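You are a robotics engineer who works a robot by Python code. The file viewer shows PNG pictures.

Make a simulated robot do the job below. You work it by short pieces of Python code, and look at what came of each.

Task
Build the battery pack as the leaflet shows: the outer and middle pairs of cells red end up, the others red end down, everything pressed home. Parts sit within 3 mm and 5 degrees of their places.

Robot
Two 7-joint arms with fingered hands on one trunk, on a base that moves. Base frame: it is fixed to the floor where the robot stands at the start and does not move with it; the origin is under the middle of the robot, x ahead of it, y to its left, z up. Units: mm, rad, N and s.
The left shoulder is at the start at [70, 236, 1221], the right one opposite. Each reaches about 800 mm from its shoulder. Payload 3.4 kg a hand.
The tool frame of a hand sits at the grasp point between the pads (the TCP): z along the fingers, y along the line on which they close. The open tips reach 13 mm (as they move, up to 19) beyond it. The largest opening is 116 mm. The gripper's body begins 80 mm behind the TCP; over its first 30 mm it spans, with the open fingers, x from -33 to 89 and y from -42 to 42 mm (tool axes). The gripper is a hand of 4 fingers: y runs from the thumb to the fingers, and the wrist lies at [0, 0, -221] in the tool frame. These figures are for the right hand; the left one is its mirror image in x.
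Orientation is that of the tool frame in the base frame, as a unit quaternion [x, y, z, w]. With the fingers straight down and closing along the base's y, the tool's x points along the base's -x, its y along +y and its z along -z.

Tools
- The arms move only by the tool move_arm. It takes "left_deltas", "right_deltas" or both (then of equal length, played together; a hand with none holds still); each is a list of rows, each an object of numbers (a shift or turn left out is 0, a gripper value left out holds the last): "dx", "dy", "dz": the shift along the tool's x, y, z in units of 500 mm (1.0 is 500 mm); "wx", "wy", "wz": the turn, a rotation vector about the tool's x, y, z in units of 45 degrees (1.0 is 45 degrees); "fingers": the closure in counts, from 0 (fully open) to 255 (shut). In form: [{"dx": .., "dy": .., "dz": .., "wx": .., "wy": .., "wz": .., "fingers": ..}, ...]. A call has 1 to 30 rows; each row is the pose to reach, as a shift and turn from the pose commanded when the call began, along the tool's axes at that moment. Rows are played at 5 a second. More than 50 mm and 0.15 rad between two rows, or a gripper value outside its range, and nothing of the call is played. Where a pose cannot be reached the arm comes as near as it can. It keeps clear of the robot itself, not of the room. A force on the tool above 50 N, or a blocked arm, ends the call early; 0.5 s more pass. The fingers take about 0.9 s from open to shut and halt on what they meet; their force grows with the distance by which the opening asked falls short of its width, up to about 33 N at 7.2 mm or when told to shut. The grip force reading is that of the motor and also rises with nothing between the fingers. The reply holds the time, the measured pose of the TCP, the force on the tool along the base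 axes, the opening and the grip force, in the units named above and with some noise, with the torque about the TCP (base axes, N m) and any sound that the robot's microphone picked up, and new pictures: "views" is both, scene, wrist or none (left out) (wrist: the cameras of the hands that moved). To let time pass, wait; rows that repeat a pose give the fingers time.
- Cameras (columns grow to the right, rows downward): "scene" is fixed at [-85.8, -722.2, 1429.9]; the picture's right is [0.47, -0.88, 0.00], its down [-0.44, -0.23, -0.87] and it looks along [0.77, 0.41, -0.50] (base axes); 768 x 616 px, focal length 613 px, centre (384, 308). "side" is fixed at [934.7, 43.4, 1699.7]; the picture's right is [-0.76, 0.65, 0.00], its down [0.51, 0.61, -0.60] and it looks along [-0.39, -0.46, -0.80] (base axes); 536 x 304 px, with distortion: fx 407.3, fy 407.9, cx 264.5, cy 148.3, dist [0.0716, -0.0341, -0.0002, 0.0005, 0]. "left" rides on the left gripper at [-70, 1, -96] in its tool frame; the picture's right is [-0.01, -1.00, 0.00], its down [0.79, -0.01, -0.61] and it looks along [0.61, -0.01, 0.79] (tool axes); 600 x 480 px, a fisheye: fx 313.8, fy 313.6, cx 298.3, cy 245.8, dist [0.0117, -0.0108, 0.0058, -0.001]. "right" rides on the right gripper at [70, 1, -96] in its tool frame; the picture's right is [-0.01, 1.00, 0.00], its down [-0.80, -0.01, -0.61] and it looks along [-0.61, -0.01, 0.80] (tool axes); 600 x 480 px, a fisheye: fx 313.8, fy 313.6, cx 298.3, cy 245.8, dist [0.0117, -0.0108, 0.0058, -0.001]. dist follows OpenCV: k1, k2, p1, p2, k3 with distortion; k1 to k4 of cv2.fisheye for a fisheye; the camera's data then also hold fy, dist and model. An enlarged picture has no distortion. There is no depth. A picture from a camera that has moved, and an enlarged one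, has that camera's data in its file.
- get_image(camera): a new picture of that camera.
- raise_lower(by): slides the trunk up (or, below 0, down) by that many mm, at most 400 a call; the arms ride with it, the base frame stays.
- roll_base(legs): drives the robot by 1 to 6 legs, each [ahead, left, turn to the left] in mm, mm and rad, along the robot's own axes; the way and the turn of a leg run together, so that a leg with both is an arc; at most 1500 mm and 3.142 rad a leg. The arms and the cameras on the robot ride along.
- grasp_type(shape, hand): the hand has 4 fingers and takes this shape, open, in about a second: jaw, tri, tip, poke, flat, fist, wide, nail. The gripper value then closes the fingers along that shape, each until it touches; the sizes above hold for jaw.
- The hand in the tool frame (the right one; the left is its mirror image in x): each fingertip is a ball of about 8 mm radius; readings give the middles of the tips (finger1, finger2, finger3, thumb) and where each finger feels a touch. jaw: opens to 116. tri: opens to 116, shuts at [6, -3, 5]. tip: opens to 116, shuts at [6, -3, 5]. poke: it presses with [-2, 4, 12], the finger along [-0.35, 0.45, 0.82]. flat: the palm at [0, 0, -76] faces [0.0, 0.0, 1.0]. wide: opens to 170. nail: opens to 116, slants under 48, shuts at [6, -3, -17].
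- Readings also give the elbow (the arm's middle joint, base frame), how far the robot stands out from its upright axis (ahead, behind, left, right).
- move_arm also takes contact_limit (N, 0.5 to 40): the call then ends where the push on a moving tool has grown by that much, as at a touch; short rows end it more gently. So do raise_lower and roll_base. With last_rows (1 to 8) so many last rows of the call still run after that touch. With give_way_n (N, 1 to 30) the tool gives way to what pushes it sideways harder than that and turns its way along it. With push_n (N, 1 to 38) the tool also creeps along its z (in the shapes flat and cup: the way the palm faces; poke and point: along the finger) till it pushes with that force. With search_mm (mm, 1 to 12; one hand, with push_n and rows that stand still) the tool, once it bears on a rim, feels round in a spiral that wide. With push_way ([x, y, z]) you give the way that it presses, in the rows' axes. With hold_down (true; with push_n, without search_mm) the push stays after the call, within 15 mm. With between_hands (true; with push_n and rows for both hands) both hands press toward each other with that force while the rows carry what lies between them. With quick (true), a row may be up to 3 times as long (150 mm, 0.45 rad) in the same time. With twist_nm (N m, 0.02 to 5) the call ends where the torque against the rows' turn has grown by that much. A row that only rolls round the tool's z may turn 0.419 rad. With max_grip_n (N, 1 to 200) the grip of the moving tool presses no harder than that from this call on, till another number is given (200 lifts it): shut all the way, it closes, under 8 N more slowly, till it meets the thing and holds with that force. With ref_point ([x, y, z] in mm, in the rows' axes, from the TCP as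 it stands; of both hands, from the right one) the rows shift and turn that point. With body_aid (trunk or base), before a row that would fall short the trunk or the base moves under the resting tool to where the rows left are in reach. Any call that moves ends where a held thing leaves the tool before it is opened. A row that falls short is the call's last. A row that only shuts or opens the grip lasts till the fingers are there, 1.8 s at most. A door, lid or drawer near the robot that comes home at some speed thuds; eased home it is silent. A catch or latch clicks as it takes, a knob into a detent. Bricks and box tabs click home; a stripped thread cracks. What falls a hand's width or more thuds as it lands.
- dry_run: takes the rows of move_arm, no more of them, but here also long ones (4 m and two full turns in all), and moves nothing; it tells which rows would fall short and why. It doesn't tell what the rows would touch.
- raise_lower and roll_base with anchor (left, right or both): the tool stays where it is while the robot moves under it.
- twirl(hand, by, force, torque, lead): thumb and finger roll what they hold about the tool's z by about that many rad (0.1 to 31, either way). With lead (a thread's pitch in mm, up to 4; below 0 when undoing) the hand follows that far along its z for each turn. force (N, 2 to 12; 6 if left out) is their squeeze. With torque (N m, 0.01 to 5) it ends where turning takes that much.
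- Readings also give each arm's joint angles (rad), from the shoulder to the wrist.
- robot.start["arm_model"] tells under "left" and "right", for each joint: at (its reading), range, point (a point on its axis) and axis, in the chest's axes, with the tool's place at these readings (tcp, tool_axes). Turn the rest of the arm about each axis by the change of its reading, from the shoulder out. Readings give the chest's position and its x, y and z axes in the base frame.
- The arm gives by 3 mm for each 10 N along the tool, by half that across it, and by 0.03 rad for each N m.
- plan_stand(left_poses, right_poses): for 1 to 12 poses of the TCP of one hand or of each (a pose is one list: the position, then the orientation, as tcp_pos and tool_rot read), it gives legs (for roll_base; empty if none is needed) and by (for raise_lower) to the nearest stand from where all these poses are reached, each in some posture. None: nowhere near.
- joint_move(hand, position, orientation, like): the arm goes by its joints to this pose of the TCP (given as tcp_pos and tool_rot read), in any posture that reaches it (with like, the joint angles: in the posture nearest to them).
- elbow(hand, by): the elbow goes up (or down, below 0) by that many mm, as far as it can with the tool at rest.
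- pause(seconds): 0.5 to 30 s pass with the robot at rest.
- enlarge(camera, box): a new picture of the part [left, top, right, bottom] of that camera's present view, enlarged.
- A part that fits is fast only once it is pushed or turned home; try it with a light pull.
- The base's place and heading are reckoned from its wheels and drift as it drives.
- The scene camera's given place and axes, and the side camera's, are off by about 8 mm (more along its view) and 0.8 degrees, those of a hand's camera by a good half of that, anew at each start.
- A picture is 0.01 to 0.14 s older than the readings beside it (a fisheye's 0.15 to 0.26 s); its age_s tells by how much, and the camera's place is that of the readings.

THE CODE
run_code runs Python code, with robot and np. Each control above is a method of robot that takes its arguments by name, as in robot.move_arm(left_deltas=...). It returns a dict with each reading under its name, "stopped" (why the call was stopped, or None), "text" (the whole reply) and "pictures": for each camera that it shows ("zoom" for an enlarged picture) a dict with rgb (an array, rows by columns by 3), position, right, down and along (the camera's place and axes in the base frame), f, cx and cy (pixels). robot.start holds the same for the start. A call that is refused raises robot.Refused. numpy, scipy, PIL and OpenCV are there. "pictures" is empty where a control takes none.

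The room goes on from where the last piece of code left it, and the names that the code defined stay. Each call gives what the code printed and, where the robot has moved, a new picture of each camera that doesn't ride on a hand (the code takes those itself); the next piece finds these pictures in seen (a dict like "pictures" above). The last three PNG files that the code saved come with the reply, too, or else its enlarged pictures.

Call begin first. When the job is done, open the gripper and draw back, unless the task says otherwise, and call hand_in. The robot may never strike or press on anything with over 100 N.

Request:
begin()

```text
The code runs in /workdir/runs/start0.
clock: 0.0
left_tcp_pos: [343.8, -62.0, 1111.5]
left_tool_rot: [0.0, 1.0, 0.0, 0.0]
left_ft_force: [-0.4, 0.0, 0.1]
left_torque: [0.01, 0.01, 0.0]
left_finger_gap: 116.1
left_finger_force: 0.1
left_shape: jaw
left_fingertips: [[-18.6, 66.0, 4.6], [19.2, 65.4, 4.5], [19.1, -65.8, 4.5], [-19.1, -65.7, 5.4]]
left_joint angles: [1.852, 0.133, -1.471, 1.744, -1.274, 1.653, 0.068]
left_elbow: [333.0, 242.0, 1299.4]
right_tcp_pos: [371.8, -444.3, 1137.5]
right_tool_rot: [0.0, 1.0, 0.0, 0.0]
right_ft_force: [-0.7, -0.1, 0.3]
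right_torque: [-0.02, 0.0, 0.01]
right_finger_gap: 116.1
right_finger_force: 0.1
right_shape: jaw
right_fingertips: [[19.2, 66.1, 5.1], [-18.9, 66.5, 5.1], [-19.2, -65.5, 4.9], [18.2, -65.8, 4.6]]
right_joint angles: [0.838, 1.538, -0.386, 1.876, -1.45, 2.007, 1.922]
right_elbow: [101.9, -509.9, 1226.6]
trunk travel left (down, up): [-728.0, 212.0]
robot x, y, heading: [0.3, 2.3, -0.002]
stands out: [439.0, 263.0, 301.0, 571.0]
chest position: [2.5, -1.0, 1221.6]
chest axes: [[1.0, 0.0, -0.0022], [0.0, 1.0, 0.0018], [0.0022, -0.0018, 1.0]]
at 0 s; pictures: scene, side
```

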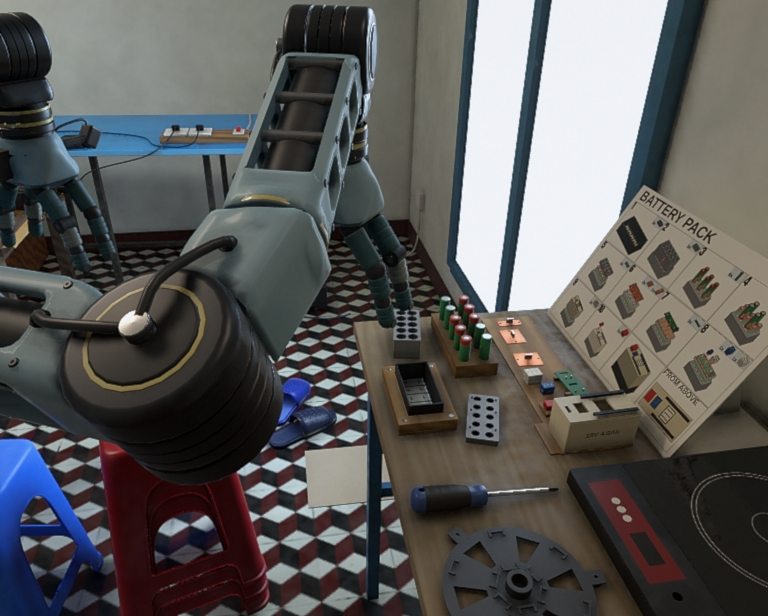

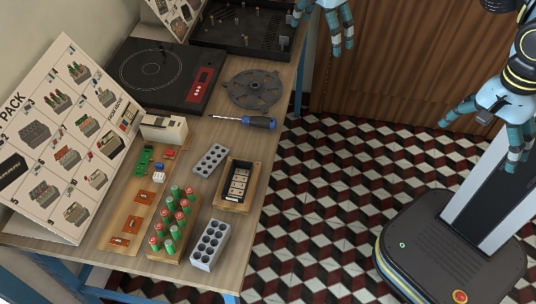

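```python
import json
print({k:(v if k not in('pictures','text') else None) for k,v in robot.start.items()})
from PIL import Image
def save(p,name):
    Image.fromarray(p['rgb']).save(name)
r=robot.enlarge(camera='scene',box=[540,170,768,470]); save(r['pictures']['zoom'],'a.png'); print(r['text'])
r=robot.enlarge(camera='scene',box=[370,280,650,470]); save(r['pictures']['zoom'],'b.png')
r=robot.enlarge(camera='side',box=[80,100,290,290]); save(r['pictures']['zoom'],'c.png')
```

```text
{'stopped': None, 'text': None, 'clock': 0.0, 'left_tcp_pos': [343.8, -62.0, 1111.5], 'left_tool_rot': [0.0, 1.0, 0.0, 0.0], 'left_ft_force': [-0.4, 0.0, 0.1], 'left_torque': [0.01, 0.01, 0.0], 'left_finger_gap': 116.1, 'left_finger_force': 0.1, 'left_shape': 'jaw', 'left_fingertips': [[-18.6, 66.0, 4.6], [19.2, 65.4, 4.5], [19.1, -65.8, 4.5], [-19.1, -65.7, 5.4]], 'left_joint angles': [1.852, 0.133, -1.471, 1.744, -1.274, 1.653, 0.068], 'left_elbow': [333.0, 242.0, 1299.4], 'right_tcp_pos': [371.8, -444.3, 1137.5], 'right_tool_rot': [0.0, 1.0, 0.0, 0.0], 'right_ft_force': [-0.7, -0.1, 0.3], 'right_torque': [-0.02, 0.0, 0.01], 'right_finger_gap': 116.1, 'right_finger_force': 0.1, 'right_shape': 'jaw', 'right_fingertips': [[19.2, 66.1, 5.1], [-18.9, 66.5, 5.1], [-19.2, -65.5, 4.9], [18.2, -65.8, 4.6]], 'right_joint angles': [0.838, 1.538, -0.386, 1.876, -1.45, 2.007, 1.922], 'right_elbow': [101.9, -509.9, 1226.6], 'trunk travel left (down, up)': [-728.0, 212.0], 'robot x, y, heading': [0.3, 2.3, -0.002], 'stands out': [439.0, 263.0, 301.0, 571.0], 'chest position': [2.5, -1.0, 1221.6], 'chest axes': [[1.0, 0.0, -0.0022], [0.0, 1.0, 0.0018], [0.0022, -0.0018, 1.0]], 'pictures': None, 'arm_model': {'left': {'at': [1.85127, 0.13212, -1.47079, 1.74376, -1.27426, 1.6523, 0.06789], 'range': [[-1.15192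, 2.96706], [-0.40143, 2.56563], [-2.56563, 2.56563], [0.03491, 2.51327], [-2.86234, 2.86234], [-2.00713, 2.00713], [-3.00197, 3.00197]], 'point': [[67.3, 171.4, -0.1], [67.3, 238.3, -0.2], [145.4, 249.1, 22.5], [330.5, 246.2, 79.2], [351.3, 148.5, 95.9], [337.4, -56.7, 113.4], [337.7, -56.9, 58.4]], 'axis': [[0.0, -1.0, 0.0018], [-0.2789, 0.0017, 0.9603], [-0.9519, -0.1323, -0.2762], [0.2902, -0.1007, -0.9517], [0.0672, 0.9941, -0.0847], [0.9977, -0.0671, 0.0043], [-0.0041, 0.0035, 1.0]], 'slides': [False, False, False, False, False, False, False], 'tcp': [338.3, -57.4, -108.0], 'tool_axes': [[-1.0, -0.0007, -0.0041], [-0.0007, 1.0, -0.0035], [0.0041, -0.0035, -1.0]]}, 'right': {'at': [0.83776, 1.53711, -0.38502, 1.87536, -1.45054, 2.00783, 1.92213], 'range': [[-1.15192, 2.96706], [-0.40143, 2.56563], [-2.56563, 2.56563], [0.03491, 2.51327], [-2.86234, 2.86234], [-2.00713, 2.00713], [-3.00197, 3.00197]], 'point': [[67.3, -167.0, 0.5], [67.3, -233.9, 0.7], [69.4, -315.9, -1.0], [99.9, -506.9, 7.6], [190.8, -503.7, 52.2], [366.1, -439.2, 140.0], [366.3, -439.4, 85.0]], 'axis': [[0.0, -1.0, 0.0018], [-0.6674, -0.0013, -0.7447], [0.0251, -0.9995, -0.0207], [-0.4391, -0.0296, 0.8979], [0.8492, 0.3126, 0.4256], [-0.3439, 0.939, -0.0035], [0.0037, -0.0024, -1.0]], 'slides': [False, False, False, False, False, False, False], 'tcp': [366.9, -439.8, -81.4], 'tool_axes': [[-1.0, 0.0004, -0.0037], [0.0004, 1.0, -0.0024], [0.0037, -0.0024, -1.0]]}}}
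2.05 times; it has an f, cx and cy of its own
at 0 s; pictures: a.png, b.png, c.png
```

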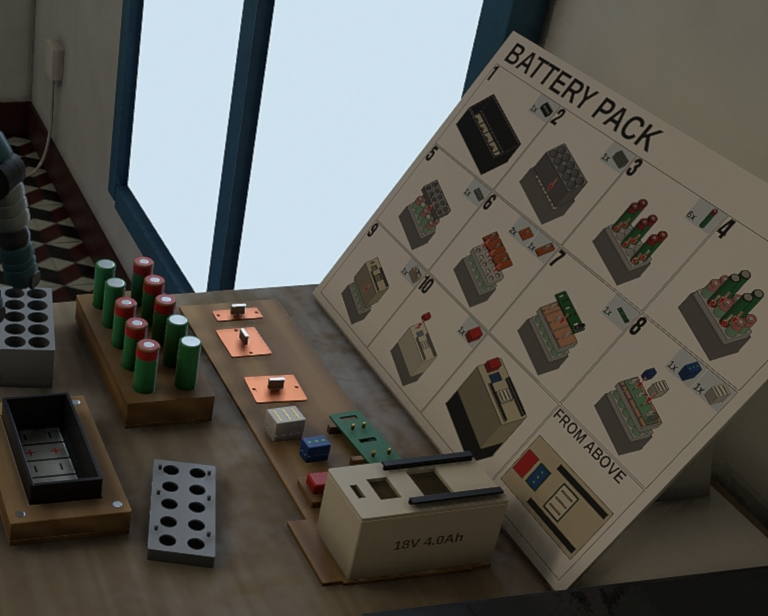

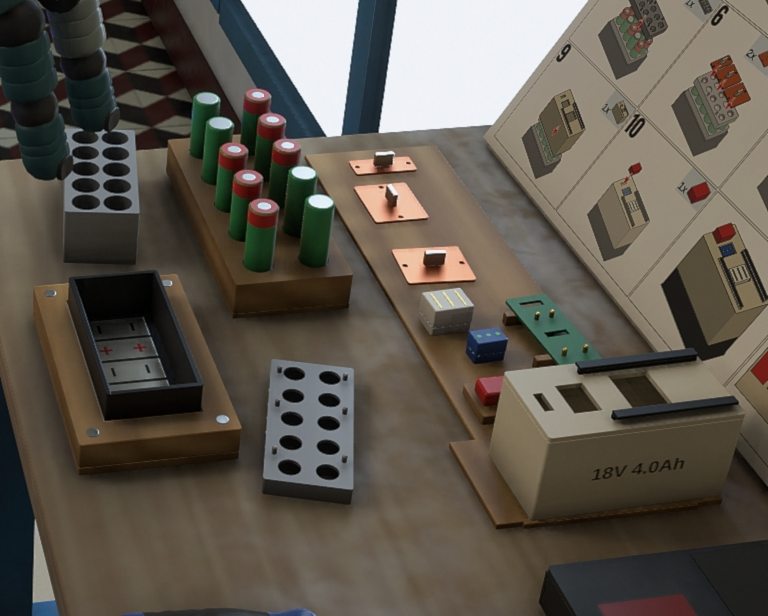

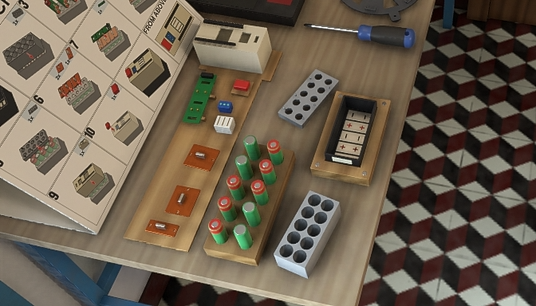

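```python
def zoom(cam,box,name):
    r=robot.enlarge(camera=cam,box=box); p=r['pictures']['zoom']; save(p,name); return p
zoom('scene',[590,195,710,295],'a.png')
zoom('scene',[665,240,768,365],'b.png')
zoom('scene',[548,255,668,370],'c.png')
print(robot.start['pictures']['scene'].keys())
```

```text
dict_keys(['position', 'right', 'down', 'along', 'f', 'cx', 'cy', 'age_s', 'rgb'])
at 0 s; pictures: a.png, b.png, c.png
```

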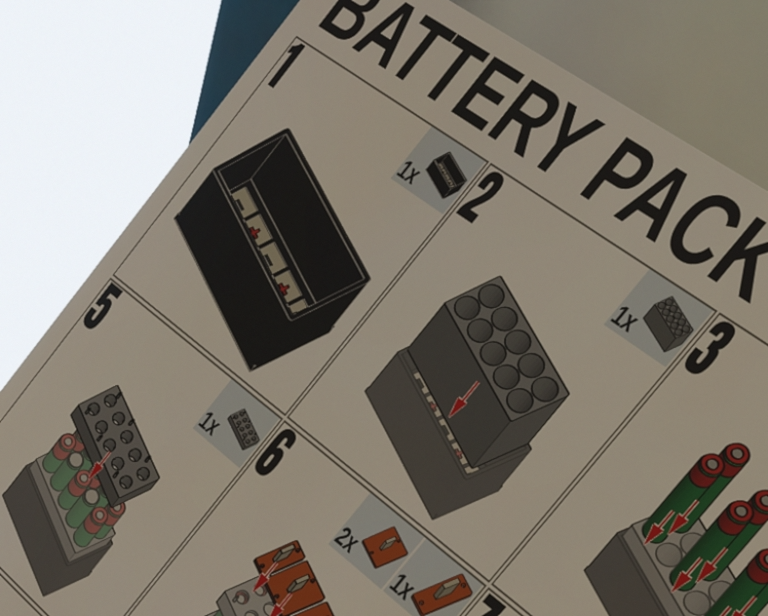

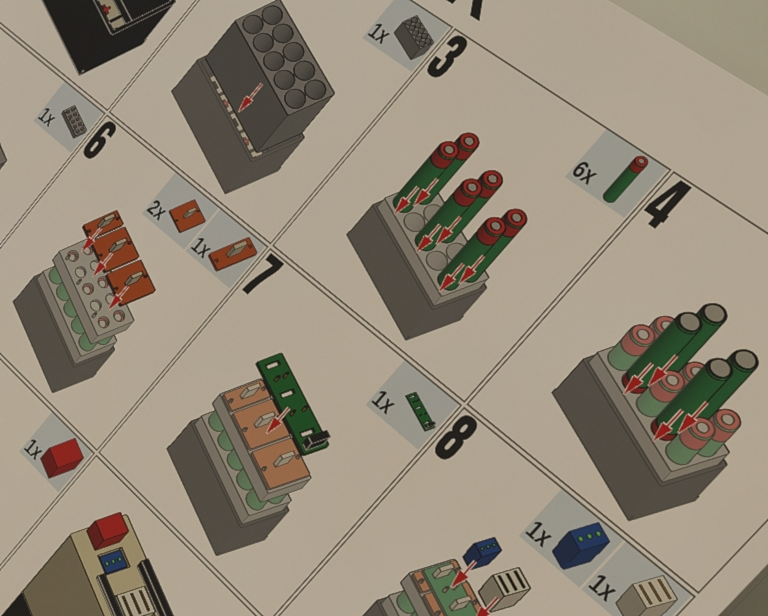

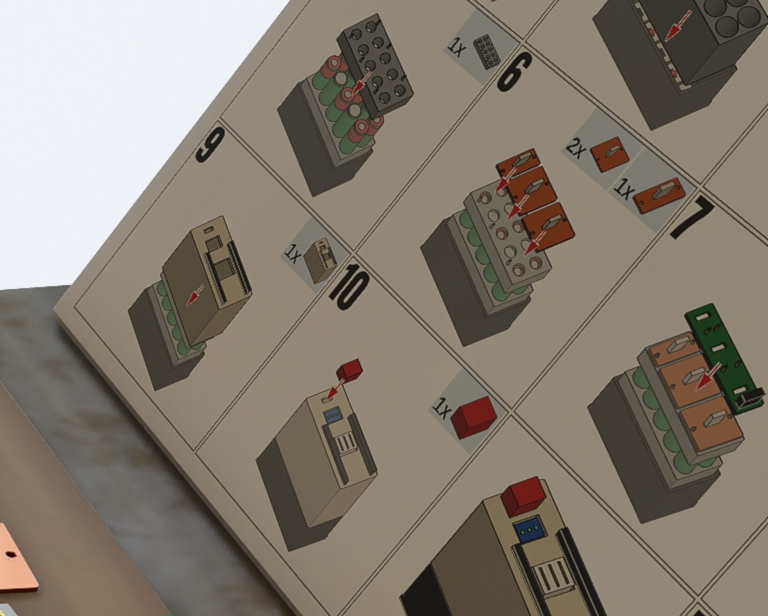

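```python
import cv2
def ray(p,u,v):
    f=p['f']; fy=p.get('fy',f)
    if p.get('dist') is not None and np.any(p.get('dist')):
        K=np.array([[f,0,p['cx']],[0,fy,p['cy']],[0,0,1.]])
        pt=np.array([[[u,v]]],float)
        if 'fish' in str(p.get('model','')):
            x,y=cv2.fisheye.undistortPoints(pt,K,np.array(p['dist'],float))[0,0]
        else:
            x,y=cv2.undistortPoints(pt,K,np.array(p['dist'],float))[0,0]
    else:
        x=(u-p['cx'])/f; y=(v-p['cy'])/fy
    d=np.array(p['along'])+x*np.array(p['right'])+y*np.array(p['down'])
    return np.array(p['position'],float),d/np.linalg.norm(d)
def proj(p,X):
    X=np.atleast_2d(np.array(X,float))-np.array(p['position'])
    c=np.stack([X@np.array(p['right']),X@np.array(p['down']),X@np.array(p['along'])],1)
    f=p['f']; fy=p.get('fy',f)
    K=np.array([[f,0,p['cx']],[0,fy,p['cy']],[0,0,1.]])
    if p.get('dist') is not None and np.any(p.get('dist')):
        if 'fish' in str(p.get('model','')):
            o=cv2.fisheye.projectPoints(c[None],np.zeros(3),np.zeros(3),K,np.array(p['dist'],float))[0][0]
        else:
            o=cv2.projectPoints(c,np.zeros(3),np.zeros(3),K,np.array(p['dist'],float))[0][:,0]
        return o
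    return np.stack([p['cx']+f*c[:,0]/c[:,2],p['cy']+fy*c[:,1]/c[:,2]],1)
def tri(*obs):
    A=np.zeros((3,3));b=np.zeros(3);R=[]
    for p,u,v in obs:
        o,d=ray(p,u,v);M=np.eye(3)-np.outer(d,d);A+=M;b+=M@o;R.append((o,M))
    X=np.linalg.solve(A,b)
    return X,[round(float(np.linalg.norm(M@(X-o))),1) for o,M in R]
def onz(p,u,v,z):
    o,d=ray(p,u,v); return o+d*(z-o[2])/d[2]
np.set_printoptions(precision=2,suppress=True,linewidth=160)
S0=robot.start['pictures']['scene'];D0=robot.start['pictures']['side']
print({k:v for k,v in D0.items() if k!='rgb'})
print({k:v for k,v in S0.items() if k!='rgb'})
zoom('scene',[600,320,750,460],'a.png')
zs=zoom('scene',[380,290,510,450],'b.png')
zd=zoom('side',[130,130,280,280],'c.png')
print({k:v for k,v in zd.items() if k!='rgb'})
```

```text
{'position': array([ 934.7,   43.4, 1699.7]), 'right': array([-0.76,  0.65,  0.  ]), 'down': array([ 0.51,  0.61, -0.6 ]), 'along': array([-0.39, -0.46, -0.8 ]), 'f': 407.3, 'cx': 264.5, 'cy': 148.3, 'fy': 407.9, 'dist': array([ 0.07, -0.03, -0.  ,  0.  ,  0.  ]), 'model': 'radial', 'age_s': 0.089}
{'position': array([ -85.8, -722.2, 1429.9]), 'right': array([ 0.47, -0.88,  0.  ]), 'down': array([-0.44, -0.23, -0.87]), 'along': array([ 0.77,  0.41, -0.5 ]), 'f': 613.2, 'cx': 384.0, 'cy': 308.0, 'age_s': 0.113}
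{'position': array([ 934.7,   43.4, 1699.7]), 'right': array([-0.76,  0.65,  0.  ]), 'down': array([ 0.51,  0.61, -0.6 ]), 'along': array([-0.39, -0.46, -0.8 ]), 'f': 838.0, 'cx': 389.3, 'cy': 37.4, 'age_s': 0.089}
at 0 s; pictures: a.png, b.png, c.png
```

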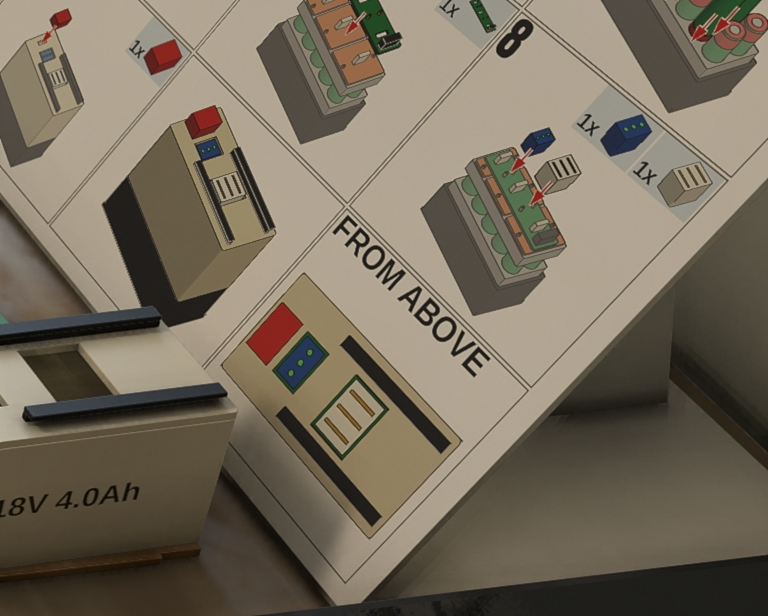

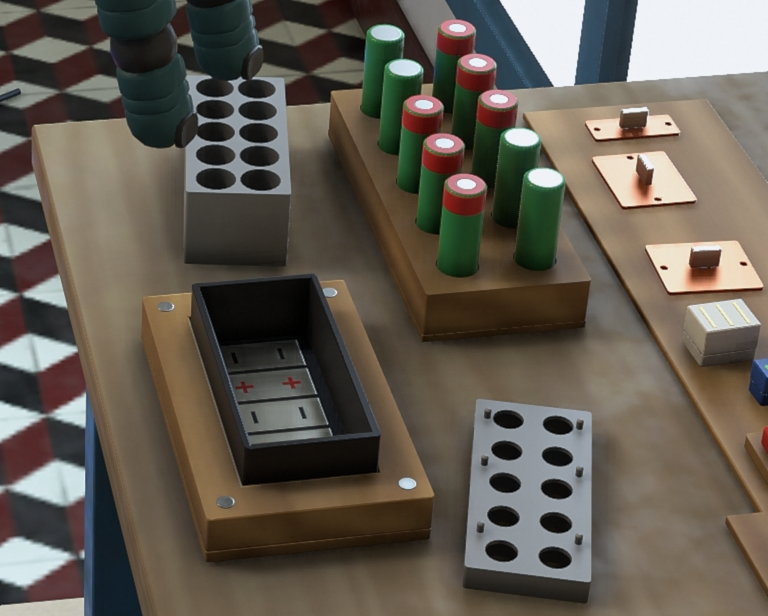

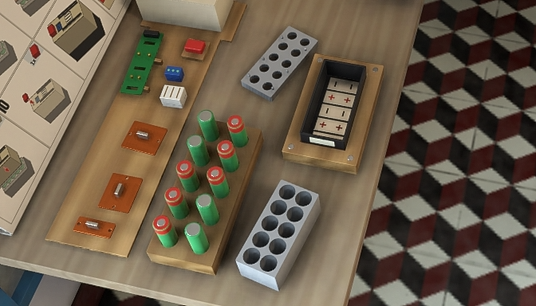

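```python
for n,a,b in [('cell red near',(464,184),(235,121)),('cell green near',(543,177),(206,115)),('cell far L',(384,33),(193,230)),('cell far R',(456,28),(161,222)),
 ('screw1',(225,502),(377,68)),('screw2',(166,306),(350,157)),('screw3',(330,292),(293,144)),
 ('holder near L',(215,179),(303,200)),('holder near R',(260,179),(287,192)),('holder farL',(215,87),(268,263)),('holder farR',(256,88),(251,255)),
 ('cap nearL',(501,551),(305,42)),('cap farR',(558,424),(255,80)),
 ('cu1',(634,112),(93,223)),('cu2',(645,160),(120,186)),('cu3',(705,249),(143,132)),('white',(722,314),(172,92))]:
    print(n,*tri((zs,*a),(zd,*b)))
```

```text
cell red near [ 742.22 -443.62  884.08] [8.0, 8.0]
cell green near [ 763.3  -471.56  884.33] [7.7, 7.7]
cell far L [ 849.34 -360.77  885.07] [8.3, 8.3]
cell far R [ 870.15 -389.51  885.46] [8.4, 8.4]
screw1 [ 552.29 -422.66  838.89] [6.8, 6.8]
screw2 [ 656.33 -344.2   839.36] [8.3, 8.3]
screw3 [ 697.78 -401.35  840.02] [7.1, 7.1]
holder near L [ 734.66 -328.1   855.65] [8.2, 8.2]
holder near R [ 742.79 -346.76  856.81] [8.2, 8.2]
holder farL [ 806.11 -292.49  857.92] [8.5, 8.5]
holder farR [ 814.64 -310.71  858.25] [8.9, 8.9]
cap nearL [ 591.86 -521.37  825.39] [7.4, 7.4]
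cap farR [ 676.02 -514.11  825.36] [7.2, 7.2]
cu1 [ 924.64 -466.24  831.58] [8.3, 8.3]
cu2 [ 879.39 -485.97  833.94] [8.2, 8.2]
cu3 [ 822.72 -532.78  831.47] [8.5, 8.5]
white [ 767.54 -555.62  837.8 ] [8.3, 8.3]
at 0 s; pictures: none, as the robot has not moved
```

```python
for n,uv,z in [('corner',(354,322),812),('edge',(424,612),812),('far corner',(545,310),812),('leg foot',(372,598),0),('white a',(306,450),0),('white b',(308,505),0),('white c',(395,500),0),
  ('redstool foot',(265,600),0),('redstool foot2',(125,612),0),('redstool top',(100,445),450),('redstool top2',(245,485),450),('blue',(100,565),0),('slipper',(275,440),0),('slipper2',(335,415),0)]:
    print(n,onz(S0,*uv,z))
for n,uv,z in [('corner',(238,293),812),('edge',(306,20),812),('leg',(298,115),0),('base front',(378,235),100),('base',(440,190),100),('base',(425,300),100),('wall',(315,85),0),('wall',(470,140),0)]:
    print(n,onz(D0,*uv,z))
r=robot.get_image(camera='right'); save(r['pictures']['right'],'a.png')
r=robot.get_image(camera='left'); save(r['pictures']['left'],'b.png')
print(r['pictures']['left'].keys())
zoom('scene',[250,380,480,616],'c.png')
```

```text
corner [ 793.2  -187.55  812.  ]
edge [ 301.22 -565.34  812.  ]
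far corner [1015.22 -504.34  812.  ]
leg foot [ 782.27 -224.82    0.  ]
white a [1156.26  235.12    0.  ]
white b [961.78  94.98  -0.  ]
white c [1102.31 -127.17    0.  ]
redstool foot [648.34  14.6    0.  ]
redstool foot2 [455.98 305.08   0.  ]
redstool top [554.85 364.45 450.  ]
redstool top2 [614.67 -11.93 450.  ]
blue [521.84 474.17   0.  ]
slipper [1147.19  356.39    0.  ]
slipper2 [1355.65  245.62    0.  ]
corner [ 793.73 -211.23  812.  ]
edge [  16.93 -813.06  812.  ]
leg [-191.85 -999.13    0.  ]
base front [  81.02 -225.1   100.  ]
base [-302.8  -190.95  100.  ]
base [151.6   59.88 100.  ]
wall [ -430.32 -1107.64     0.  ]
wall [-755.2  -288.72    0.  ]
dict_keys(['position', 'right', 'down', 'along', 'f', 'cx', 'cy', 'fy', 'dist', 'model', 'age_s', 'rgb'])
at 0 s; pictures: a.png, b.png, c.png
```

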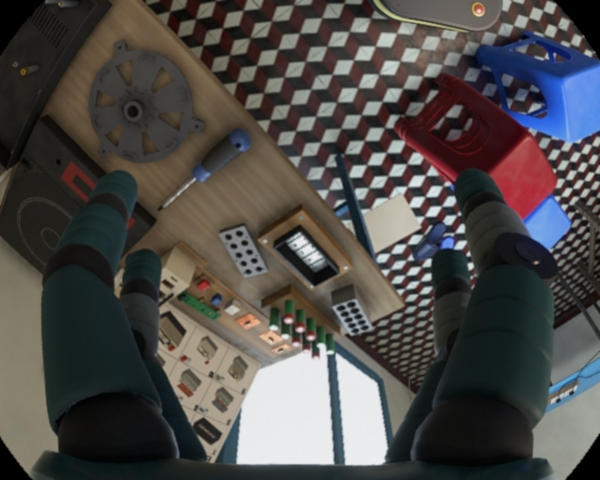

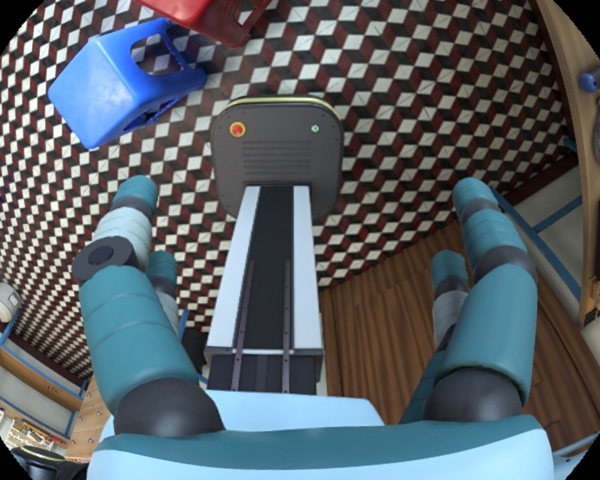

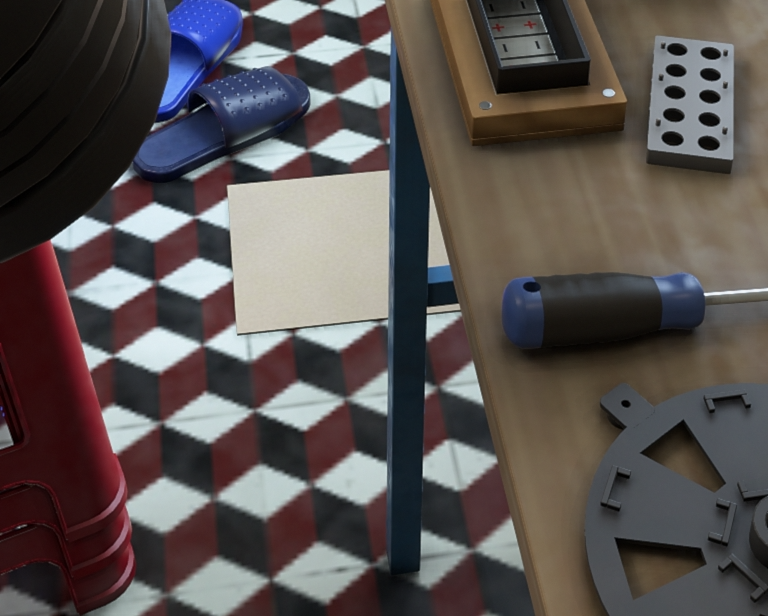

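```python
PR=robot.get_image(camera='right')['pictures']['right']; PL=r['pictures']['left']
th=np.radians(37.4); T=np.array([np.cos(th),np.sin(th),0]); N=np.array([np.sin(th),-np.cos(th),0])
def nt(X): return np.array([X@N,X@T,X[2]])
for n,p,uv,z in [('red foot',PR,(397,128),0),('red foot',PR,(441,76),0),('blue foot',PR,(478,55),0),('leg',PR,(338,155),0),('red foot L',PL,(240,46),0),('blue foot L',PL,(205,75),0),('blue foot L',PL,(165,20),0),
   ('base fl',PL,(228,100),150),('base fr',PL,(328,98),150),('base l',PL,(211,135),200),('base r',PL,(344,135),200),('edge',PR,(403,305),812),('edge',PR,(140,0),812),('edge',PR,(270,150),812)]:
    X=onz(p,*uv,z); print(n,X,nt(X))
def big(p,name,s=2,box=None):
    im=Image.fromarray(p['rgb'])
    if box: im=im.crop(box)
    im.resize((int(im.width*s),int(im.height*s)),Image.LANCZOS).save(name)
zoom('right',[150,160,400,400],'a.png')
zoom('right',[330,20,600,260],'b.png')
```

```text
red foot [638.32 -38.94   0.  ] [418.63 483.44   0.  ]
red foot [398.05 125.61   0.  ] [141.98 392.51   0.  ]
blue foot [279.27 284.92   0.  ] [-56.72 394.9    0.  ]
leg [ 767.78 -278.84    0.  ] [687.84 440.58   0.  ]
red foot L [398.24 148.8    0.  ] [123.67 406.75   0.  ]
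blue foot L [296.15 287.69   0.  ] [-48.67 410.01   0.  ]
blue foot L [535.83 431.21   0.  ] [-17.11 687.58   0.  ]
base fl [217.64 171.56 150.  ] [ -4.1  277.09 150.  ]
base fr [ 221.06 -161.28  150.  ] [262.39  77.65 150.  ]
base l [109.51 228.27 200.  ] [-114.83  225.64  200.  ]
base r [ 106.49 -215.24  200.  ] [235.67 -46.13 200.  ]
edge [ 779.26 -227.27  812.  ] [653.85 481.02 812.  ]
edge [ 218.69 -646.65  812.  ] [ 646.54 -219.03  812.  ]
edge [ 452.28 -482.87  812.  ] [658.3   66.01 812.  ]
at 0 s; pictures: a.png, b.png
```

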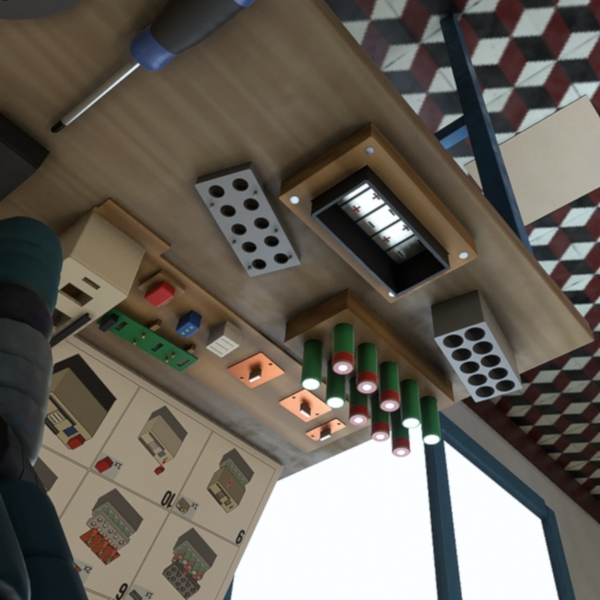

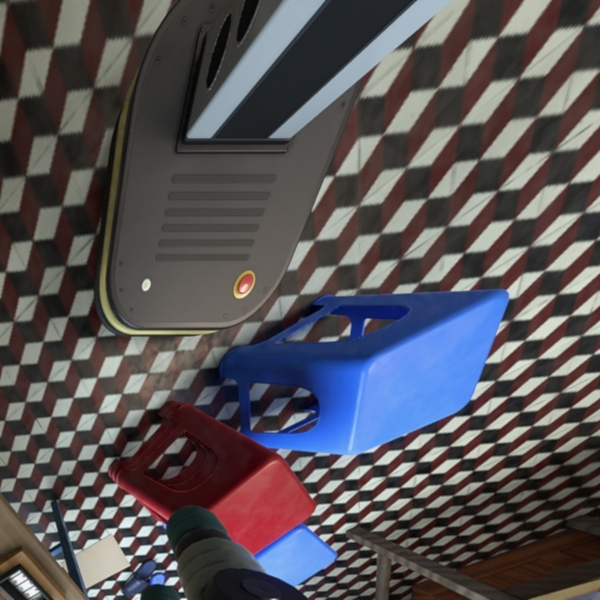

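```python
r=robot.roll_base(legs=[[0,0,-0.918],[200,0,0],[165,80,0]])
print(r['text'])
```

```text
clock: 6.2
left_tcp_pos: [448.8, -546.5, 1111.0]
left_tool_rot: [0.437, 0.899, 0.0, 0.0]
left_ft_force: [0.3, 0.3, -0.3]
left_torque: [0.01, 0.03, 0.0]
left_finger_gap: 116.1
left_finger_force: 0.1
left_shape: jaw
left_fingertips: [[-18.6, 66.0, 4.6], [19.2, 65.4, 4.5], [19.1, -65.8, 4.5], [-19.1, -65.7, 5.4]]
left_joint angles: [1.852, 0.131, -1.471, 1.74, -1.274, 1.655, 0.066]
left_elbow: [680.2, -348.8, 1302.0]
right_tcp_pos: [165.9, -804.4, 1135.8]
right_tool_rot: [0.438, 0.899, 0.001, -0.001]
right_ft_force: [0.5, -0.1, -0.1]
right_torque: [0.02, -0.01, -0.02]
right_finger_gap: 116.1
right_finger_force: 0.1
right_shape: jaw
right_fingertips: [[19.2, 66.1, 5.1], [-18.9, 66.5, 5.1], [-19.2, -65.5, 4.9], [18.2, -65.8, 4.6]]
right_joint angles: [0.838, 1.534, -0.384, 1.873, -1.452, 2.011, 1.922]
right_elbow: [-47.9, -631.8, 1225.8]
trunk travel left (down, up): [-728.0, 212.0]
robot x, y, heading: [284.1, -238.4, -0.904]
stands out: [439.0, 263.0, 301.0, 571.0]
chest position: [284.7, -240.9, 1221.4]
chest axes: [[0.617, -0.787, -0.0021], [0.787, 0.617, 0.002], [-0.0002, -0.0029, 1.0]]
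at 6 s; pictures: scene, side
```

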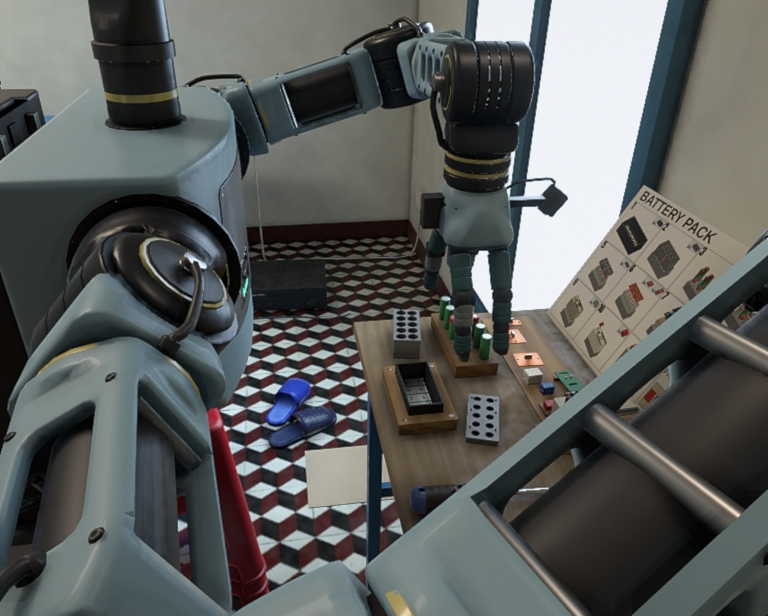

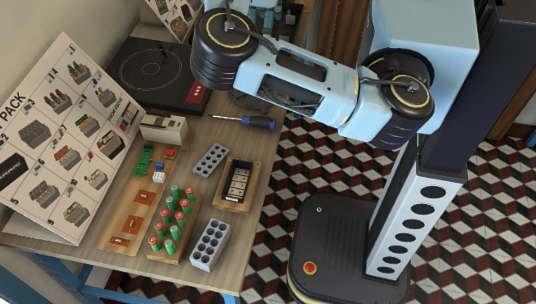

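```python
from scipy.spatial.transform import Rotation as Rot, Slerp
WB=np.stack([N,T,[0,0,1.]])   # base -> W (table frame)
st={}
def upd(r):
    for k,v in r.items():
        if k not in('pictures',): st[k]=v
    return r
upd(r)
def pose(h,s=None):
    s=s or st
    return WB@np.array(s[h+'_tcp_pos'],float), WB@Rot.from_quat(s[h+'_tool_rot']).as_matrix()
def Rz(d): return Rot.from_euler('z',d,degrees=True).as_matrix()
def Rx(d): return Rot.from_euler('x',d,degrees=True).as_matrix()
def Ry(d): return Rot.from_euler('y',d,degrees=True).as_matrix()
D0m=np.diag([-1.,1,-1])
def RD(psi): return Rz(psi)@D0m
def yaw(R): return np.degrees(np.arctan2(-R[0,1],R[1,1]))
def toW(p):
    q=dict(p)
    for k in('position','right','down','along'): q[k]=WB@np.array(p[k],float)
    return q
def mkrow(p0,R0,p,R,f=None):
    d=R0.T@(np.array(p,float)-p0)/500; w=Rot.from_matrix(R0.T@R).as_rotvec()/(np.pi/4)
    row=dict(dx=d[0],dy=d[1],dz=d[2],wx=w[0],wy=w[1],wz=w[2])
    row={k:float(v) for k,v in row.items()}
    if f is not None: row['fingers']=float(f)
    return row
def path(h,p,R=None,step=30,rstep=0.12,f=None,hold=0):
    p0,R0=pose(h); p=np.array(p,float)
    if R is None: R=R0
    w=Rot.from_matrix(R0.T@R).as_rotvec()
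    n=int(max(1,np.ceil(np.linalg.norm(p-p0)/step),np.ceil(np.linalg.norm(w)/rstep)))
    rows=[mkrow(p0,R0,p0+(p-p0)*i/n,R0@Rot.from_rotvec(w*i/n).as_matrix(),f) for i in range(1,n+1)]
    return rows+[dict(rows[-1]) for _ in range(hold)]
def show(h='left'):
    p,R=pose(h)
    print(h,'p',p,'yaw %.1f'%yaw(R),'z',np.round(R[:,2],3),'F',WB@np.array(st[h+'_ft_force']),'gap',st[h+'_finger_gap'],'grip',st[h+'_finger_force'],'stop',st.get('stopped'))
def extra(r):
    keys=('clock','left_','right_','trunk travel','robot x','stands out','chest','at ')
    for l in r['text'].split('\n'):
        if not l.startswith(keys) or 'touch' in l: print('   >>',l)
def go(h,p,R=None,step=30,rstep=0.12,f=None,hold=0,quiet=False,**kw):
    while True:
        rows=path(h,p,R,step,rstep,f,hold)
        last=len(rows)<=30
        r=upd(robot.move_arm(**{h+'_deltas':rows[:30]},**kw)); extra(r)
        if last or r['stopped']: break
    if not quiet: show(h)
    return r
def fing(h,f,n=1,**kw):
    r=upd(robot.move_arm(**{h+'_deltas':[{'fingers':float(f)}]*n},**kw)); extra(r); return r
def dry(h,p,R=None):
    r=robot.dry_run(**{h+'_deltas':path(h,p,R,step=60,rstep=0.25)}); print(r['text'])
def shape(h,s):
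    r=upd(robot.grasp_type(shape=s,hand=h)); extra(r); return r
def img(cam):
    r=robot.get_image(camera=cam); return toW(r['pictures'][cam])
def zoom(cam,box,name=None):
    r=robot.enlarge(camera=cam,box=[float(b) for b in box]); p=toW(r['pictures']['zoom'])
    if name: save(p,name)
    return p
show('left');show('right')
ims=[]
for s in ['tip','nail','tri','jaw']:
    shape('left',s)
    for f in [0,100,160,200,230,255]:
        fing('left',f); print(s,f,st['left_finger_gap'],st['left_finger_force'],st['left_fingertips'])
        if f==200:
            ims.append((img('left')['rgb'],zoom('scene',[400,200,560,400])['rgb']))
    fing('left',0)
Image.fromarray(np.vstack([np.hstack([ims[0][0],ims[1][0]]),np.hstack([ims[2][0],ims[3][0]])])).save('a.png')
Image.fromarray(np.vstack([np.hstack([ims[0][1],ims[1][1]]),np.hstack([ims[2][1],ims[3][1]])])).save('b.png')
```

```text
left p [ 706.74   24.6  1111.  ] yaw 0.8 z [ 0.  0. -1.] F [-0.06  0.42 -0.3 ] gap 116.1 grip 0.1 stop None
right p [ 739.79 -356.78 1135.8 ] yaw 0.6 z [-0.  0. -1.] F [ 0.38  0.34 -0.1 ] gap 116.1 grip 0.1 stop None
   >> left joints allow a turn about the tool's z of: [2.967, -3.84]
tip 0 116.1 0.1 [[-18.6, 66.0, 4.6], [19.2, 65.4, 4.5], [19.1, -65.8, 4.5], [-19.1, -65.7, 5.4]]
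   >> left joints allow a turn about the tool's z of: [2.967, -3.84]
tip 100 71.1 0.1 [[-19.1, 42.9, 4.9], [19.5, 42.8, 4.9], [18.2, -41.8, 4.4], [-19.3, -43.2, 5.4]]
   >> left joints allow a turn about the tool's z of: [2.967, -3.84]
tip 160 42.6 0.0 [[-19.3, 28.4, 3.8], [18.8, 28.6, 4.3], [19.2, -28.6, 4.2], [-19.4, -29.7, 5.6]]
   >> left joints allow a turn about the tool's z of: [2.967, -3.84]
tip 200 24.4 0.2 [[-19.1, 19.4, 3.9], [19.8, 19.1, 4.4], [19.0, -18.8, 4.8], [-18.9, -19.6, 5.6]]
   >> left joints allow a turn about the tool's z of: [2.967, -3.84]
tip 230 11.6 0.2 [[-19.4, 11.8, 3.8], [19.0, 12.3, 3.8], [18.6, -11.1, 3.5], [-19.5, -12.9, 4.3]]
   >> left joints allow a turn about the tool's z of: [2.967, -3.84]
tip 255 0.0 32.6 [[-18.8, 5.9, 3.4], [19.4, 5.0, 4.2], [19.4, -3.9, 4.1], [-19.0, -3.9, 2.8]]
   >> left joints allow a turn about the tool's z of: [2.967, -3.84]
   >> left joints allow a turn about the tool's z of: [2.967, -3.84]
nail 0 115.7 0.0 [[-18.9, 66.4, 4.4], [18.5, 66.0, 5.2], [18.7, -65.4, 5.0], [-19.7, -66.1, 5.1]]
   >> left joints allow a turn about the tool's z of: [2.967, -3.84]
nail 100 71.1 0.0 [[-18.9, 28.8, 3.9], [19.4, 30.6, 3.7], [19.3, -29.7, 4.4], [-19.4, -34.1, 3.7]]
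   >> left joints allow a turn about the tool's z of: [2.967, -3.84]
nail 160 42.9 0.2 [[-19.0, 27.6, -15.3], [18.9, 26.4, -15.3], [19.0, -27.4, -15.3], [-18.4, -26.5, -14.8]]
   >> left joints allow a turn about the tool's z of: [2.967, -3.84]
nail 200 24.6 0.0 [[-18.4, 19.9, -17.3], [18.9, 19.7, -18.3], [19.0, -19.8, -18.1], [-19.4, -20.9, -17.3]]
   >> left joints allow a turn about the tool's z of: [2.967, -3.84]
nail 230 12.0 0.0 [[-19.6, 14.0, -17.2], [19.4, 12.9, -18.8], [19.6, -13.0, -18.1], [-18.7, -13.5, -16.6]]
   >> left joints allow a turn about the tool's z of: [2.967, -3.84]
nail 255 0.0 32.8 [[-19.0, 5.3, -18.1], [18.6, 4.8, -17.9], [18.5, -5.1, -18.0], [-18.8, -4.1, -18.7]]
   >> left joints allow a turn about the tool's z of: [2.967, -3.84]
   >> left joints allow a turn about the tool's z of: [2.967, -3.84]
tri 0 114.8 0.0 [[-19.2, 65.7, 5.4], [18.8, 64.7, 5.6], [19.1, -66.3, 5.0], [-18.6, -65.8, 3.8]]
   >> left joints allow a turn about the tool's z of: [2.967, -3.84]
tri 100 69.4 0.0 [[-19.5, 43.0, 5.0], [19.6, 42.9, 4.7], [19.0, -42.4, 5.1], [-18.9, -42.9, 5.2]]
   >> left joints allow a turn about the tool's z of: [2.967, -3.84]
tri 160 42.1 0.0 [[-18.7, 28.0, 5.0], [18.6, 28.4, 4.7], [19.4, -29.4, 4.6], [-18.6, -29.8, 5.3]]
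   >> left joints allow a turn about the tool's z of: [2.967, -3.84]
tri 200 23.3 0.0 [[-19.3, 19.7, 4.5], [19.4, 19.8, 4.9], [20.1, -19.8, 4.2], [-19.4, -19.7, 4.8]]
   >> left joints allow a turn about the tool's z of: [2.967, -3.84]
tri 230 10.2 0.1 [[-19.0, 10.3, 2.4], [18.7, 9.4, 2.9], [19.2, -10.5, 3.3], [-19.0, -11.6, 3.8]]
   >> left joints allow a turn about the tool's z of: [2.967, -3.84]
tri 255 0.1 33.0 [[-18.7, 6.1, 3.6], [19.2, 4.8, 4.6], [19.4, -4.3, 3.7], [-19.3, -2.6, 3.1]]
   >> left joints allow a turn about the tool's z of: [2.967, -3.84]
   >> left joints allow a turn about the tool's z of: [2.967, -3.84]
jaw 0 115.3 0.1 [[-19.3, 66.9, 4.4], [19.0, 65.7, 4.7], [19.4, -66.2, 4.6], [-18.5, -65.9, 5.7]]
   >> left joints allow a turn about the tool's z of: [2.967, -3.84]
jaw 100 70.5 0.1 [[-18.7, 42.4, 5.1], [19.7, 41.7, 5.9], [19.1, -42.4, 5.5], [-19.2, -43.5, 5.4]]
   >> left joints allow a turn about the tool's z of: [2.967, -3.84]
jaw 160 42.9 0.1 [[-18.6, 30.7, 6.0], [19.3, 28.8, 4.1], [18.5, -29.9, 5.5], [-18.8, -29.0, 4.9]]
   >> left joints allow a turn about the tool's z of: [2.967, -3.84]
jaw 200 26.2 0.1 [[-19.5, 20.4, 3.9], [19.0, 20.2, 4.4], [19.6, -20.8, 4.1], [-18.9, -19.9, 4.3]]
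   >> left joints allow a turn about the tool's z of: [2.967, -3.84]
jaw 230 9.6 0.1 [[-18.8, 10.1, 3.1], [18.9, 9.6, 2.6], [18.9, -9.7, 3.0], [-19.0, -11.6, 3.7]]
   >> left joints allow a turn about the tool's z of: [2.967, -3.84]
jaw 255 0.2 33.4 [[-18.8, 5.7, 4.0], [19.4, 4.6, 3.9], [19.2, -4.0, 3.8], [-18.4, -3.0, 3.9]]
   >> left joints allow a turn about the tool's z of: [2.967, -3.84]
at 43 s; pictures: scene, side, a.png, b.png
```

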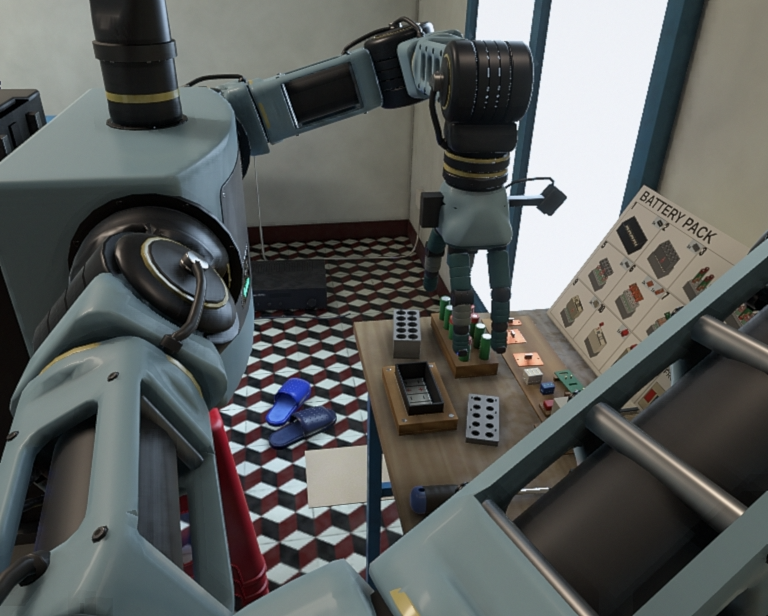

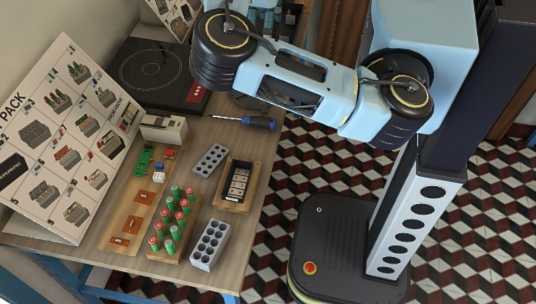

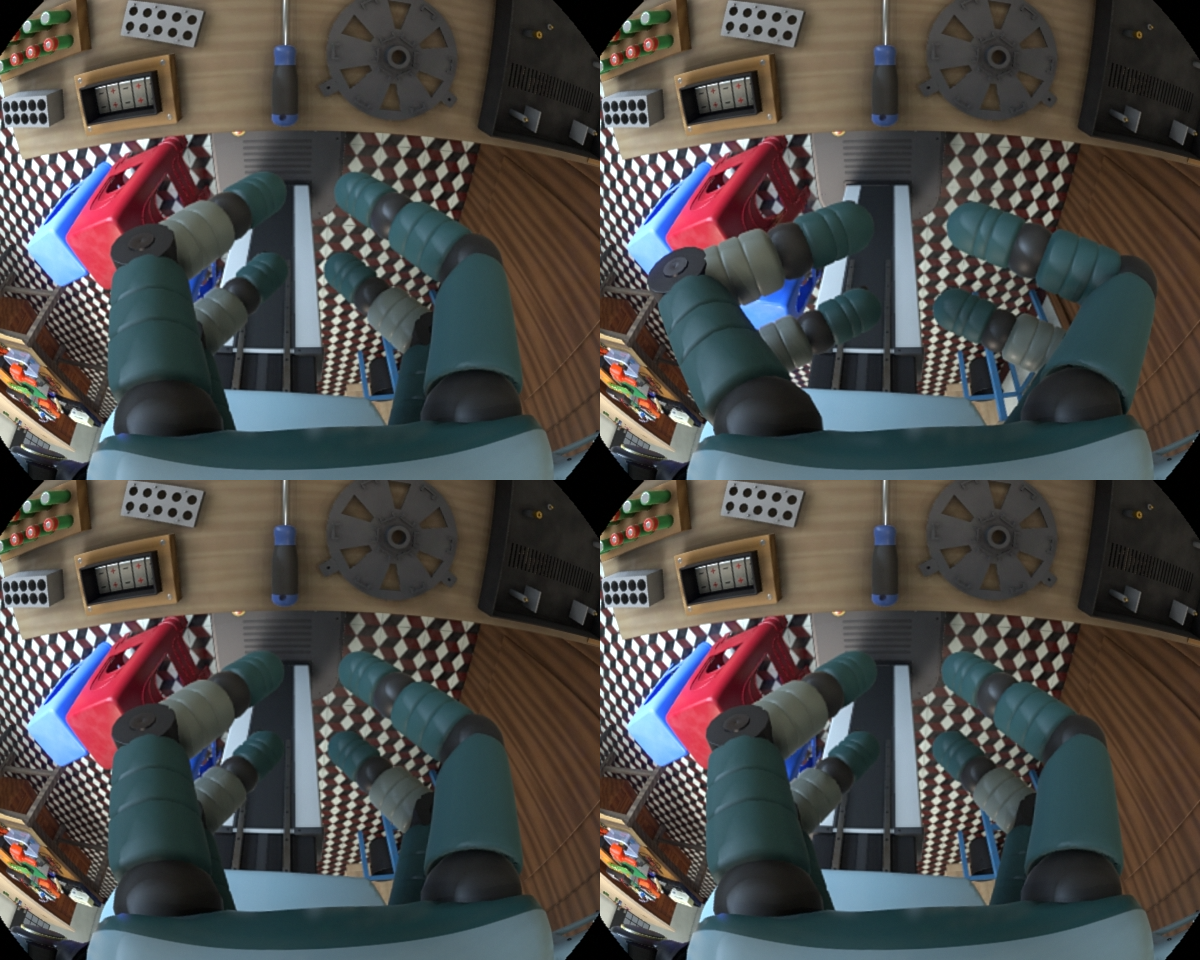

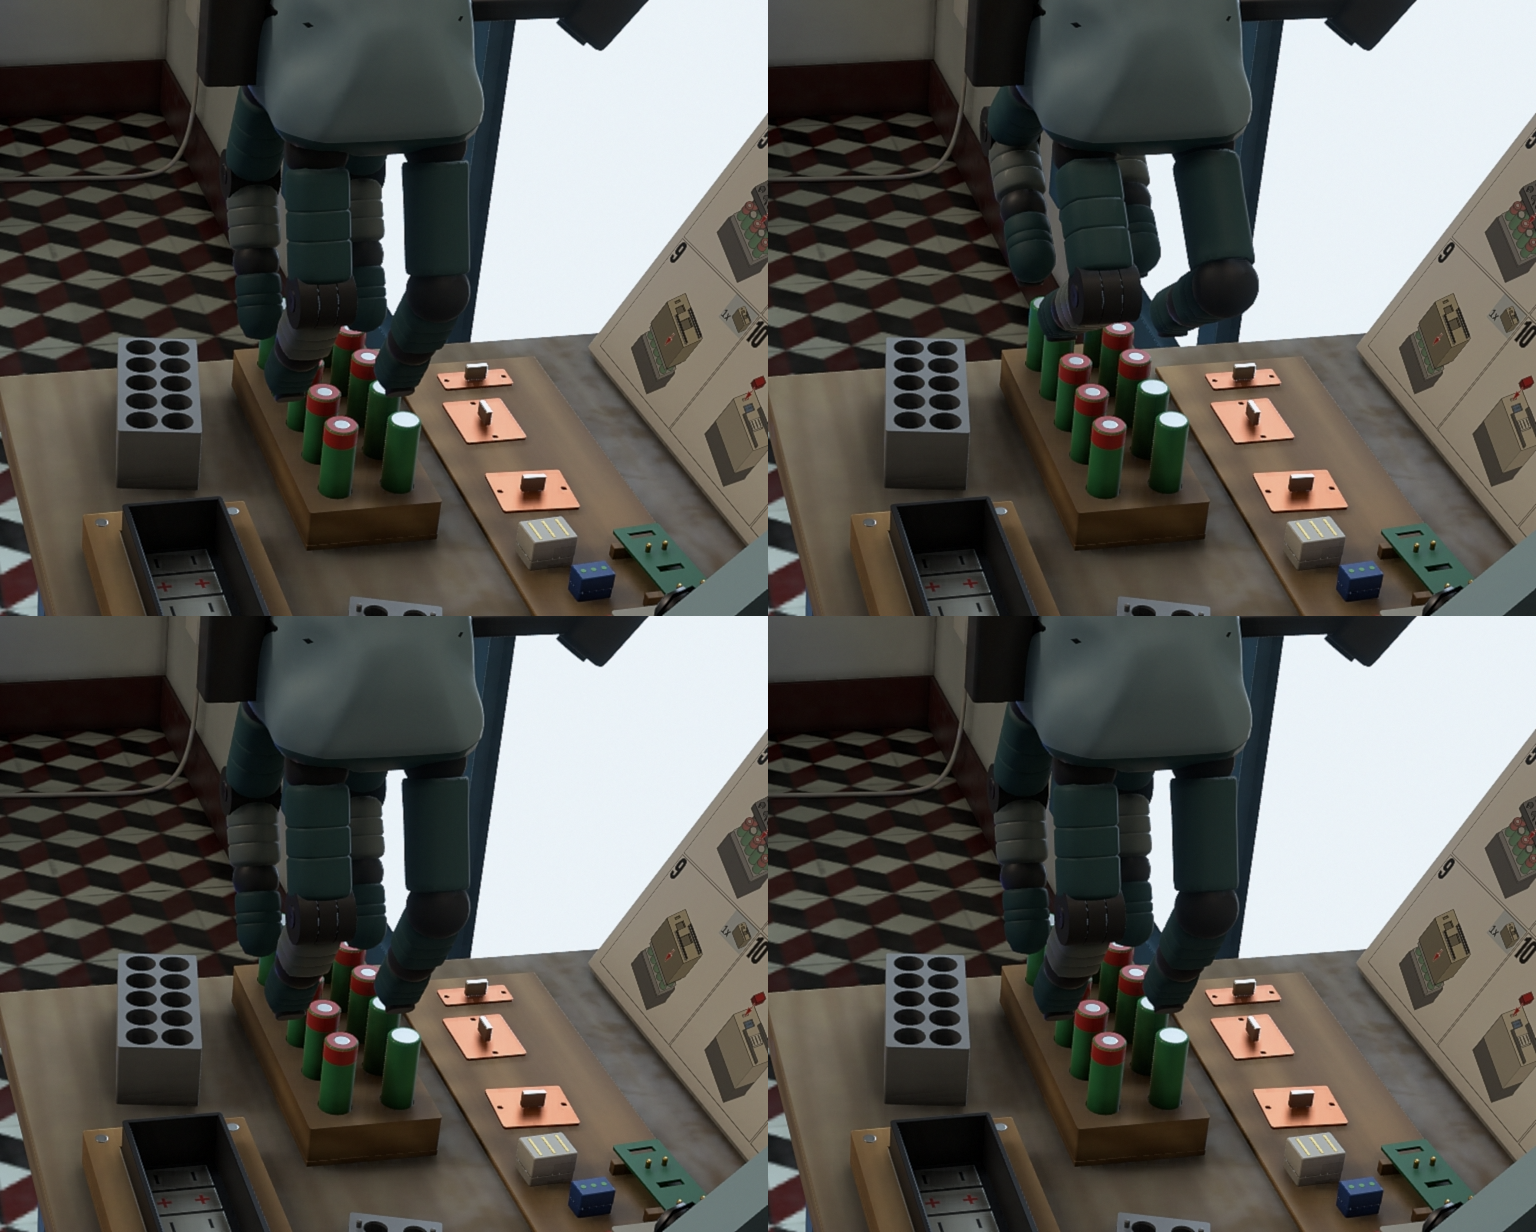

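```python
S0w=toW(S0);D0w=toW(D0)
print('BL',onz(S0w,548,312,815),onz(D0w,77,246,815),'BR',onz(S0w,665,457,815))
A=onz(S0w,548,312,815);B=onz(S0w,665,457,815)
o,d=ray(S0w,645,185); e=(B-A)/np.linalg.norm(B-A); s=((A-o)@e)/(d@e); print('TL',o+s*d)
o,d=ray(D0w,63,32); s=((B-o)@e)/(d@e); print('TR',o+s*d)
def extra(r):
    keys=('clock','left_','right_','trunk travel','robot x','stands out','chest','at ','left joints allow','right joints allow')
    for l in r['text'].split('\n'):
        if not l.startswith(keys) or 'touch' in l: print('   >>',l)
P=[]
for i in range(8):
    upd(robot.pause(seconds=0.5)); p,R=pose('left'); P.append(np.r_[p,np.degrees(Rot.from_matrix(R@RD(0).T).as_rotvec())])
print(np.array(P))
go('left',[800,250,1030],RD(0))
print(st['left_joint angles'],st['left_elbow'],st['chest position'])
p=img('left'); big(p,'a.png',2)
```

```text
BL [1017.68  486.7   815.  ] [1034.57  476.79  815.  ] BR [1020.74   70.41  815.  ]
TL [1169.85  487.82 1068.81]
TR [1178.71   71.57 1078.63]
[[ 705.04   27.16 1112.1     0.      0.      0.75]
 [ 705.04   27.16 1112.1     0.      0.      0.75]
 [ 705.04   27.16 1112.1     0.      0.      0.75]
 [ 705.04   27.16 1112.1     0.      0.      0.75]
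 [ 705.04   27.16 1112.1     0.      0.      0.75]
 [ 705.04   27.16 1112.1     0.      0.      0.75]
 [ 705.04   27.16 1112.1     0.      0.      0.75]
 [ 705.04   27.16 1112.1     0.      0.      0.75]]
left p [ 799.65  250.01 1029.  ] yaw 0.2 z [-0.  0. -1.] F [0.16 0.38 0.1 ] gap 115.8 grip 0.0 stop None
[1.667, 0.833, -1.585, 1.932, -1.492, 1.602, -0.478] [786.1, -196.9, 1240.2] [286.7, -240.0, 1221.5]
at 49 s; pictures: scene, side, a.png
```

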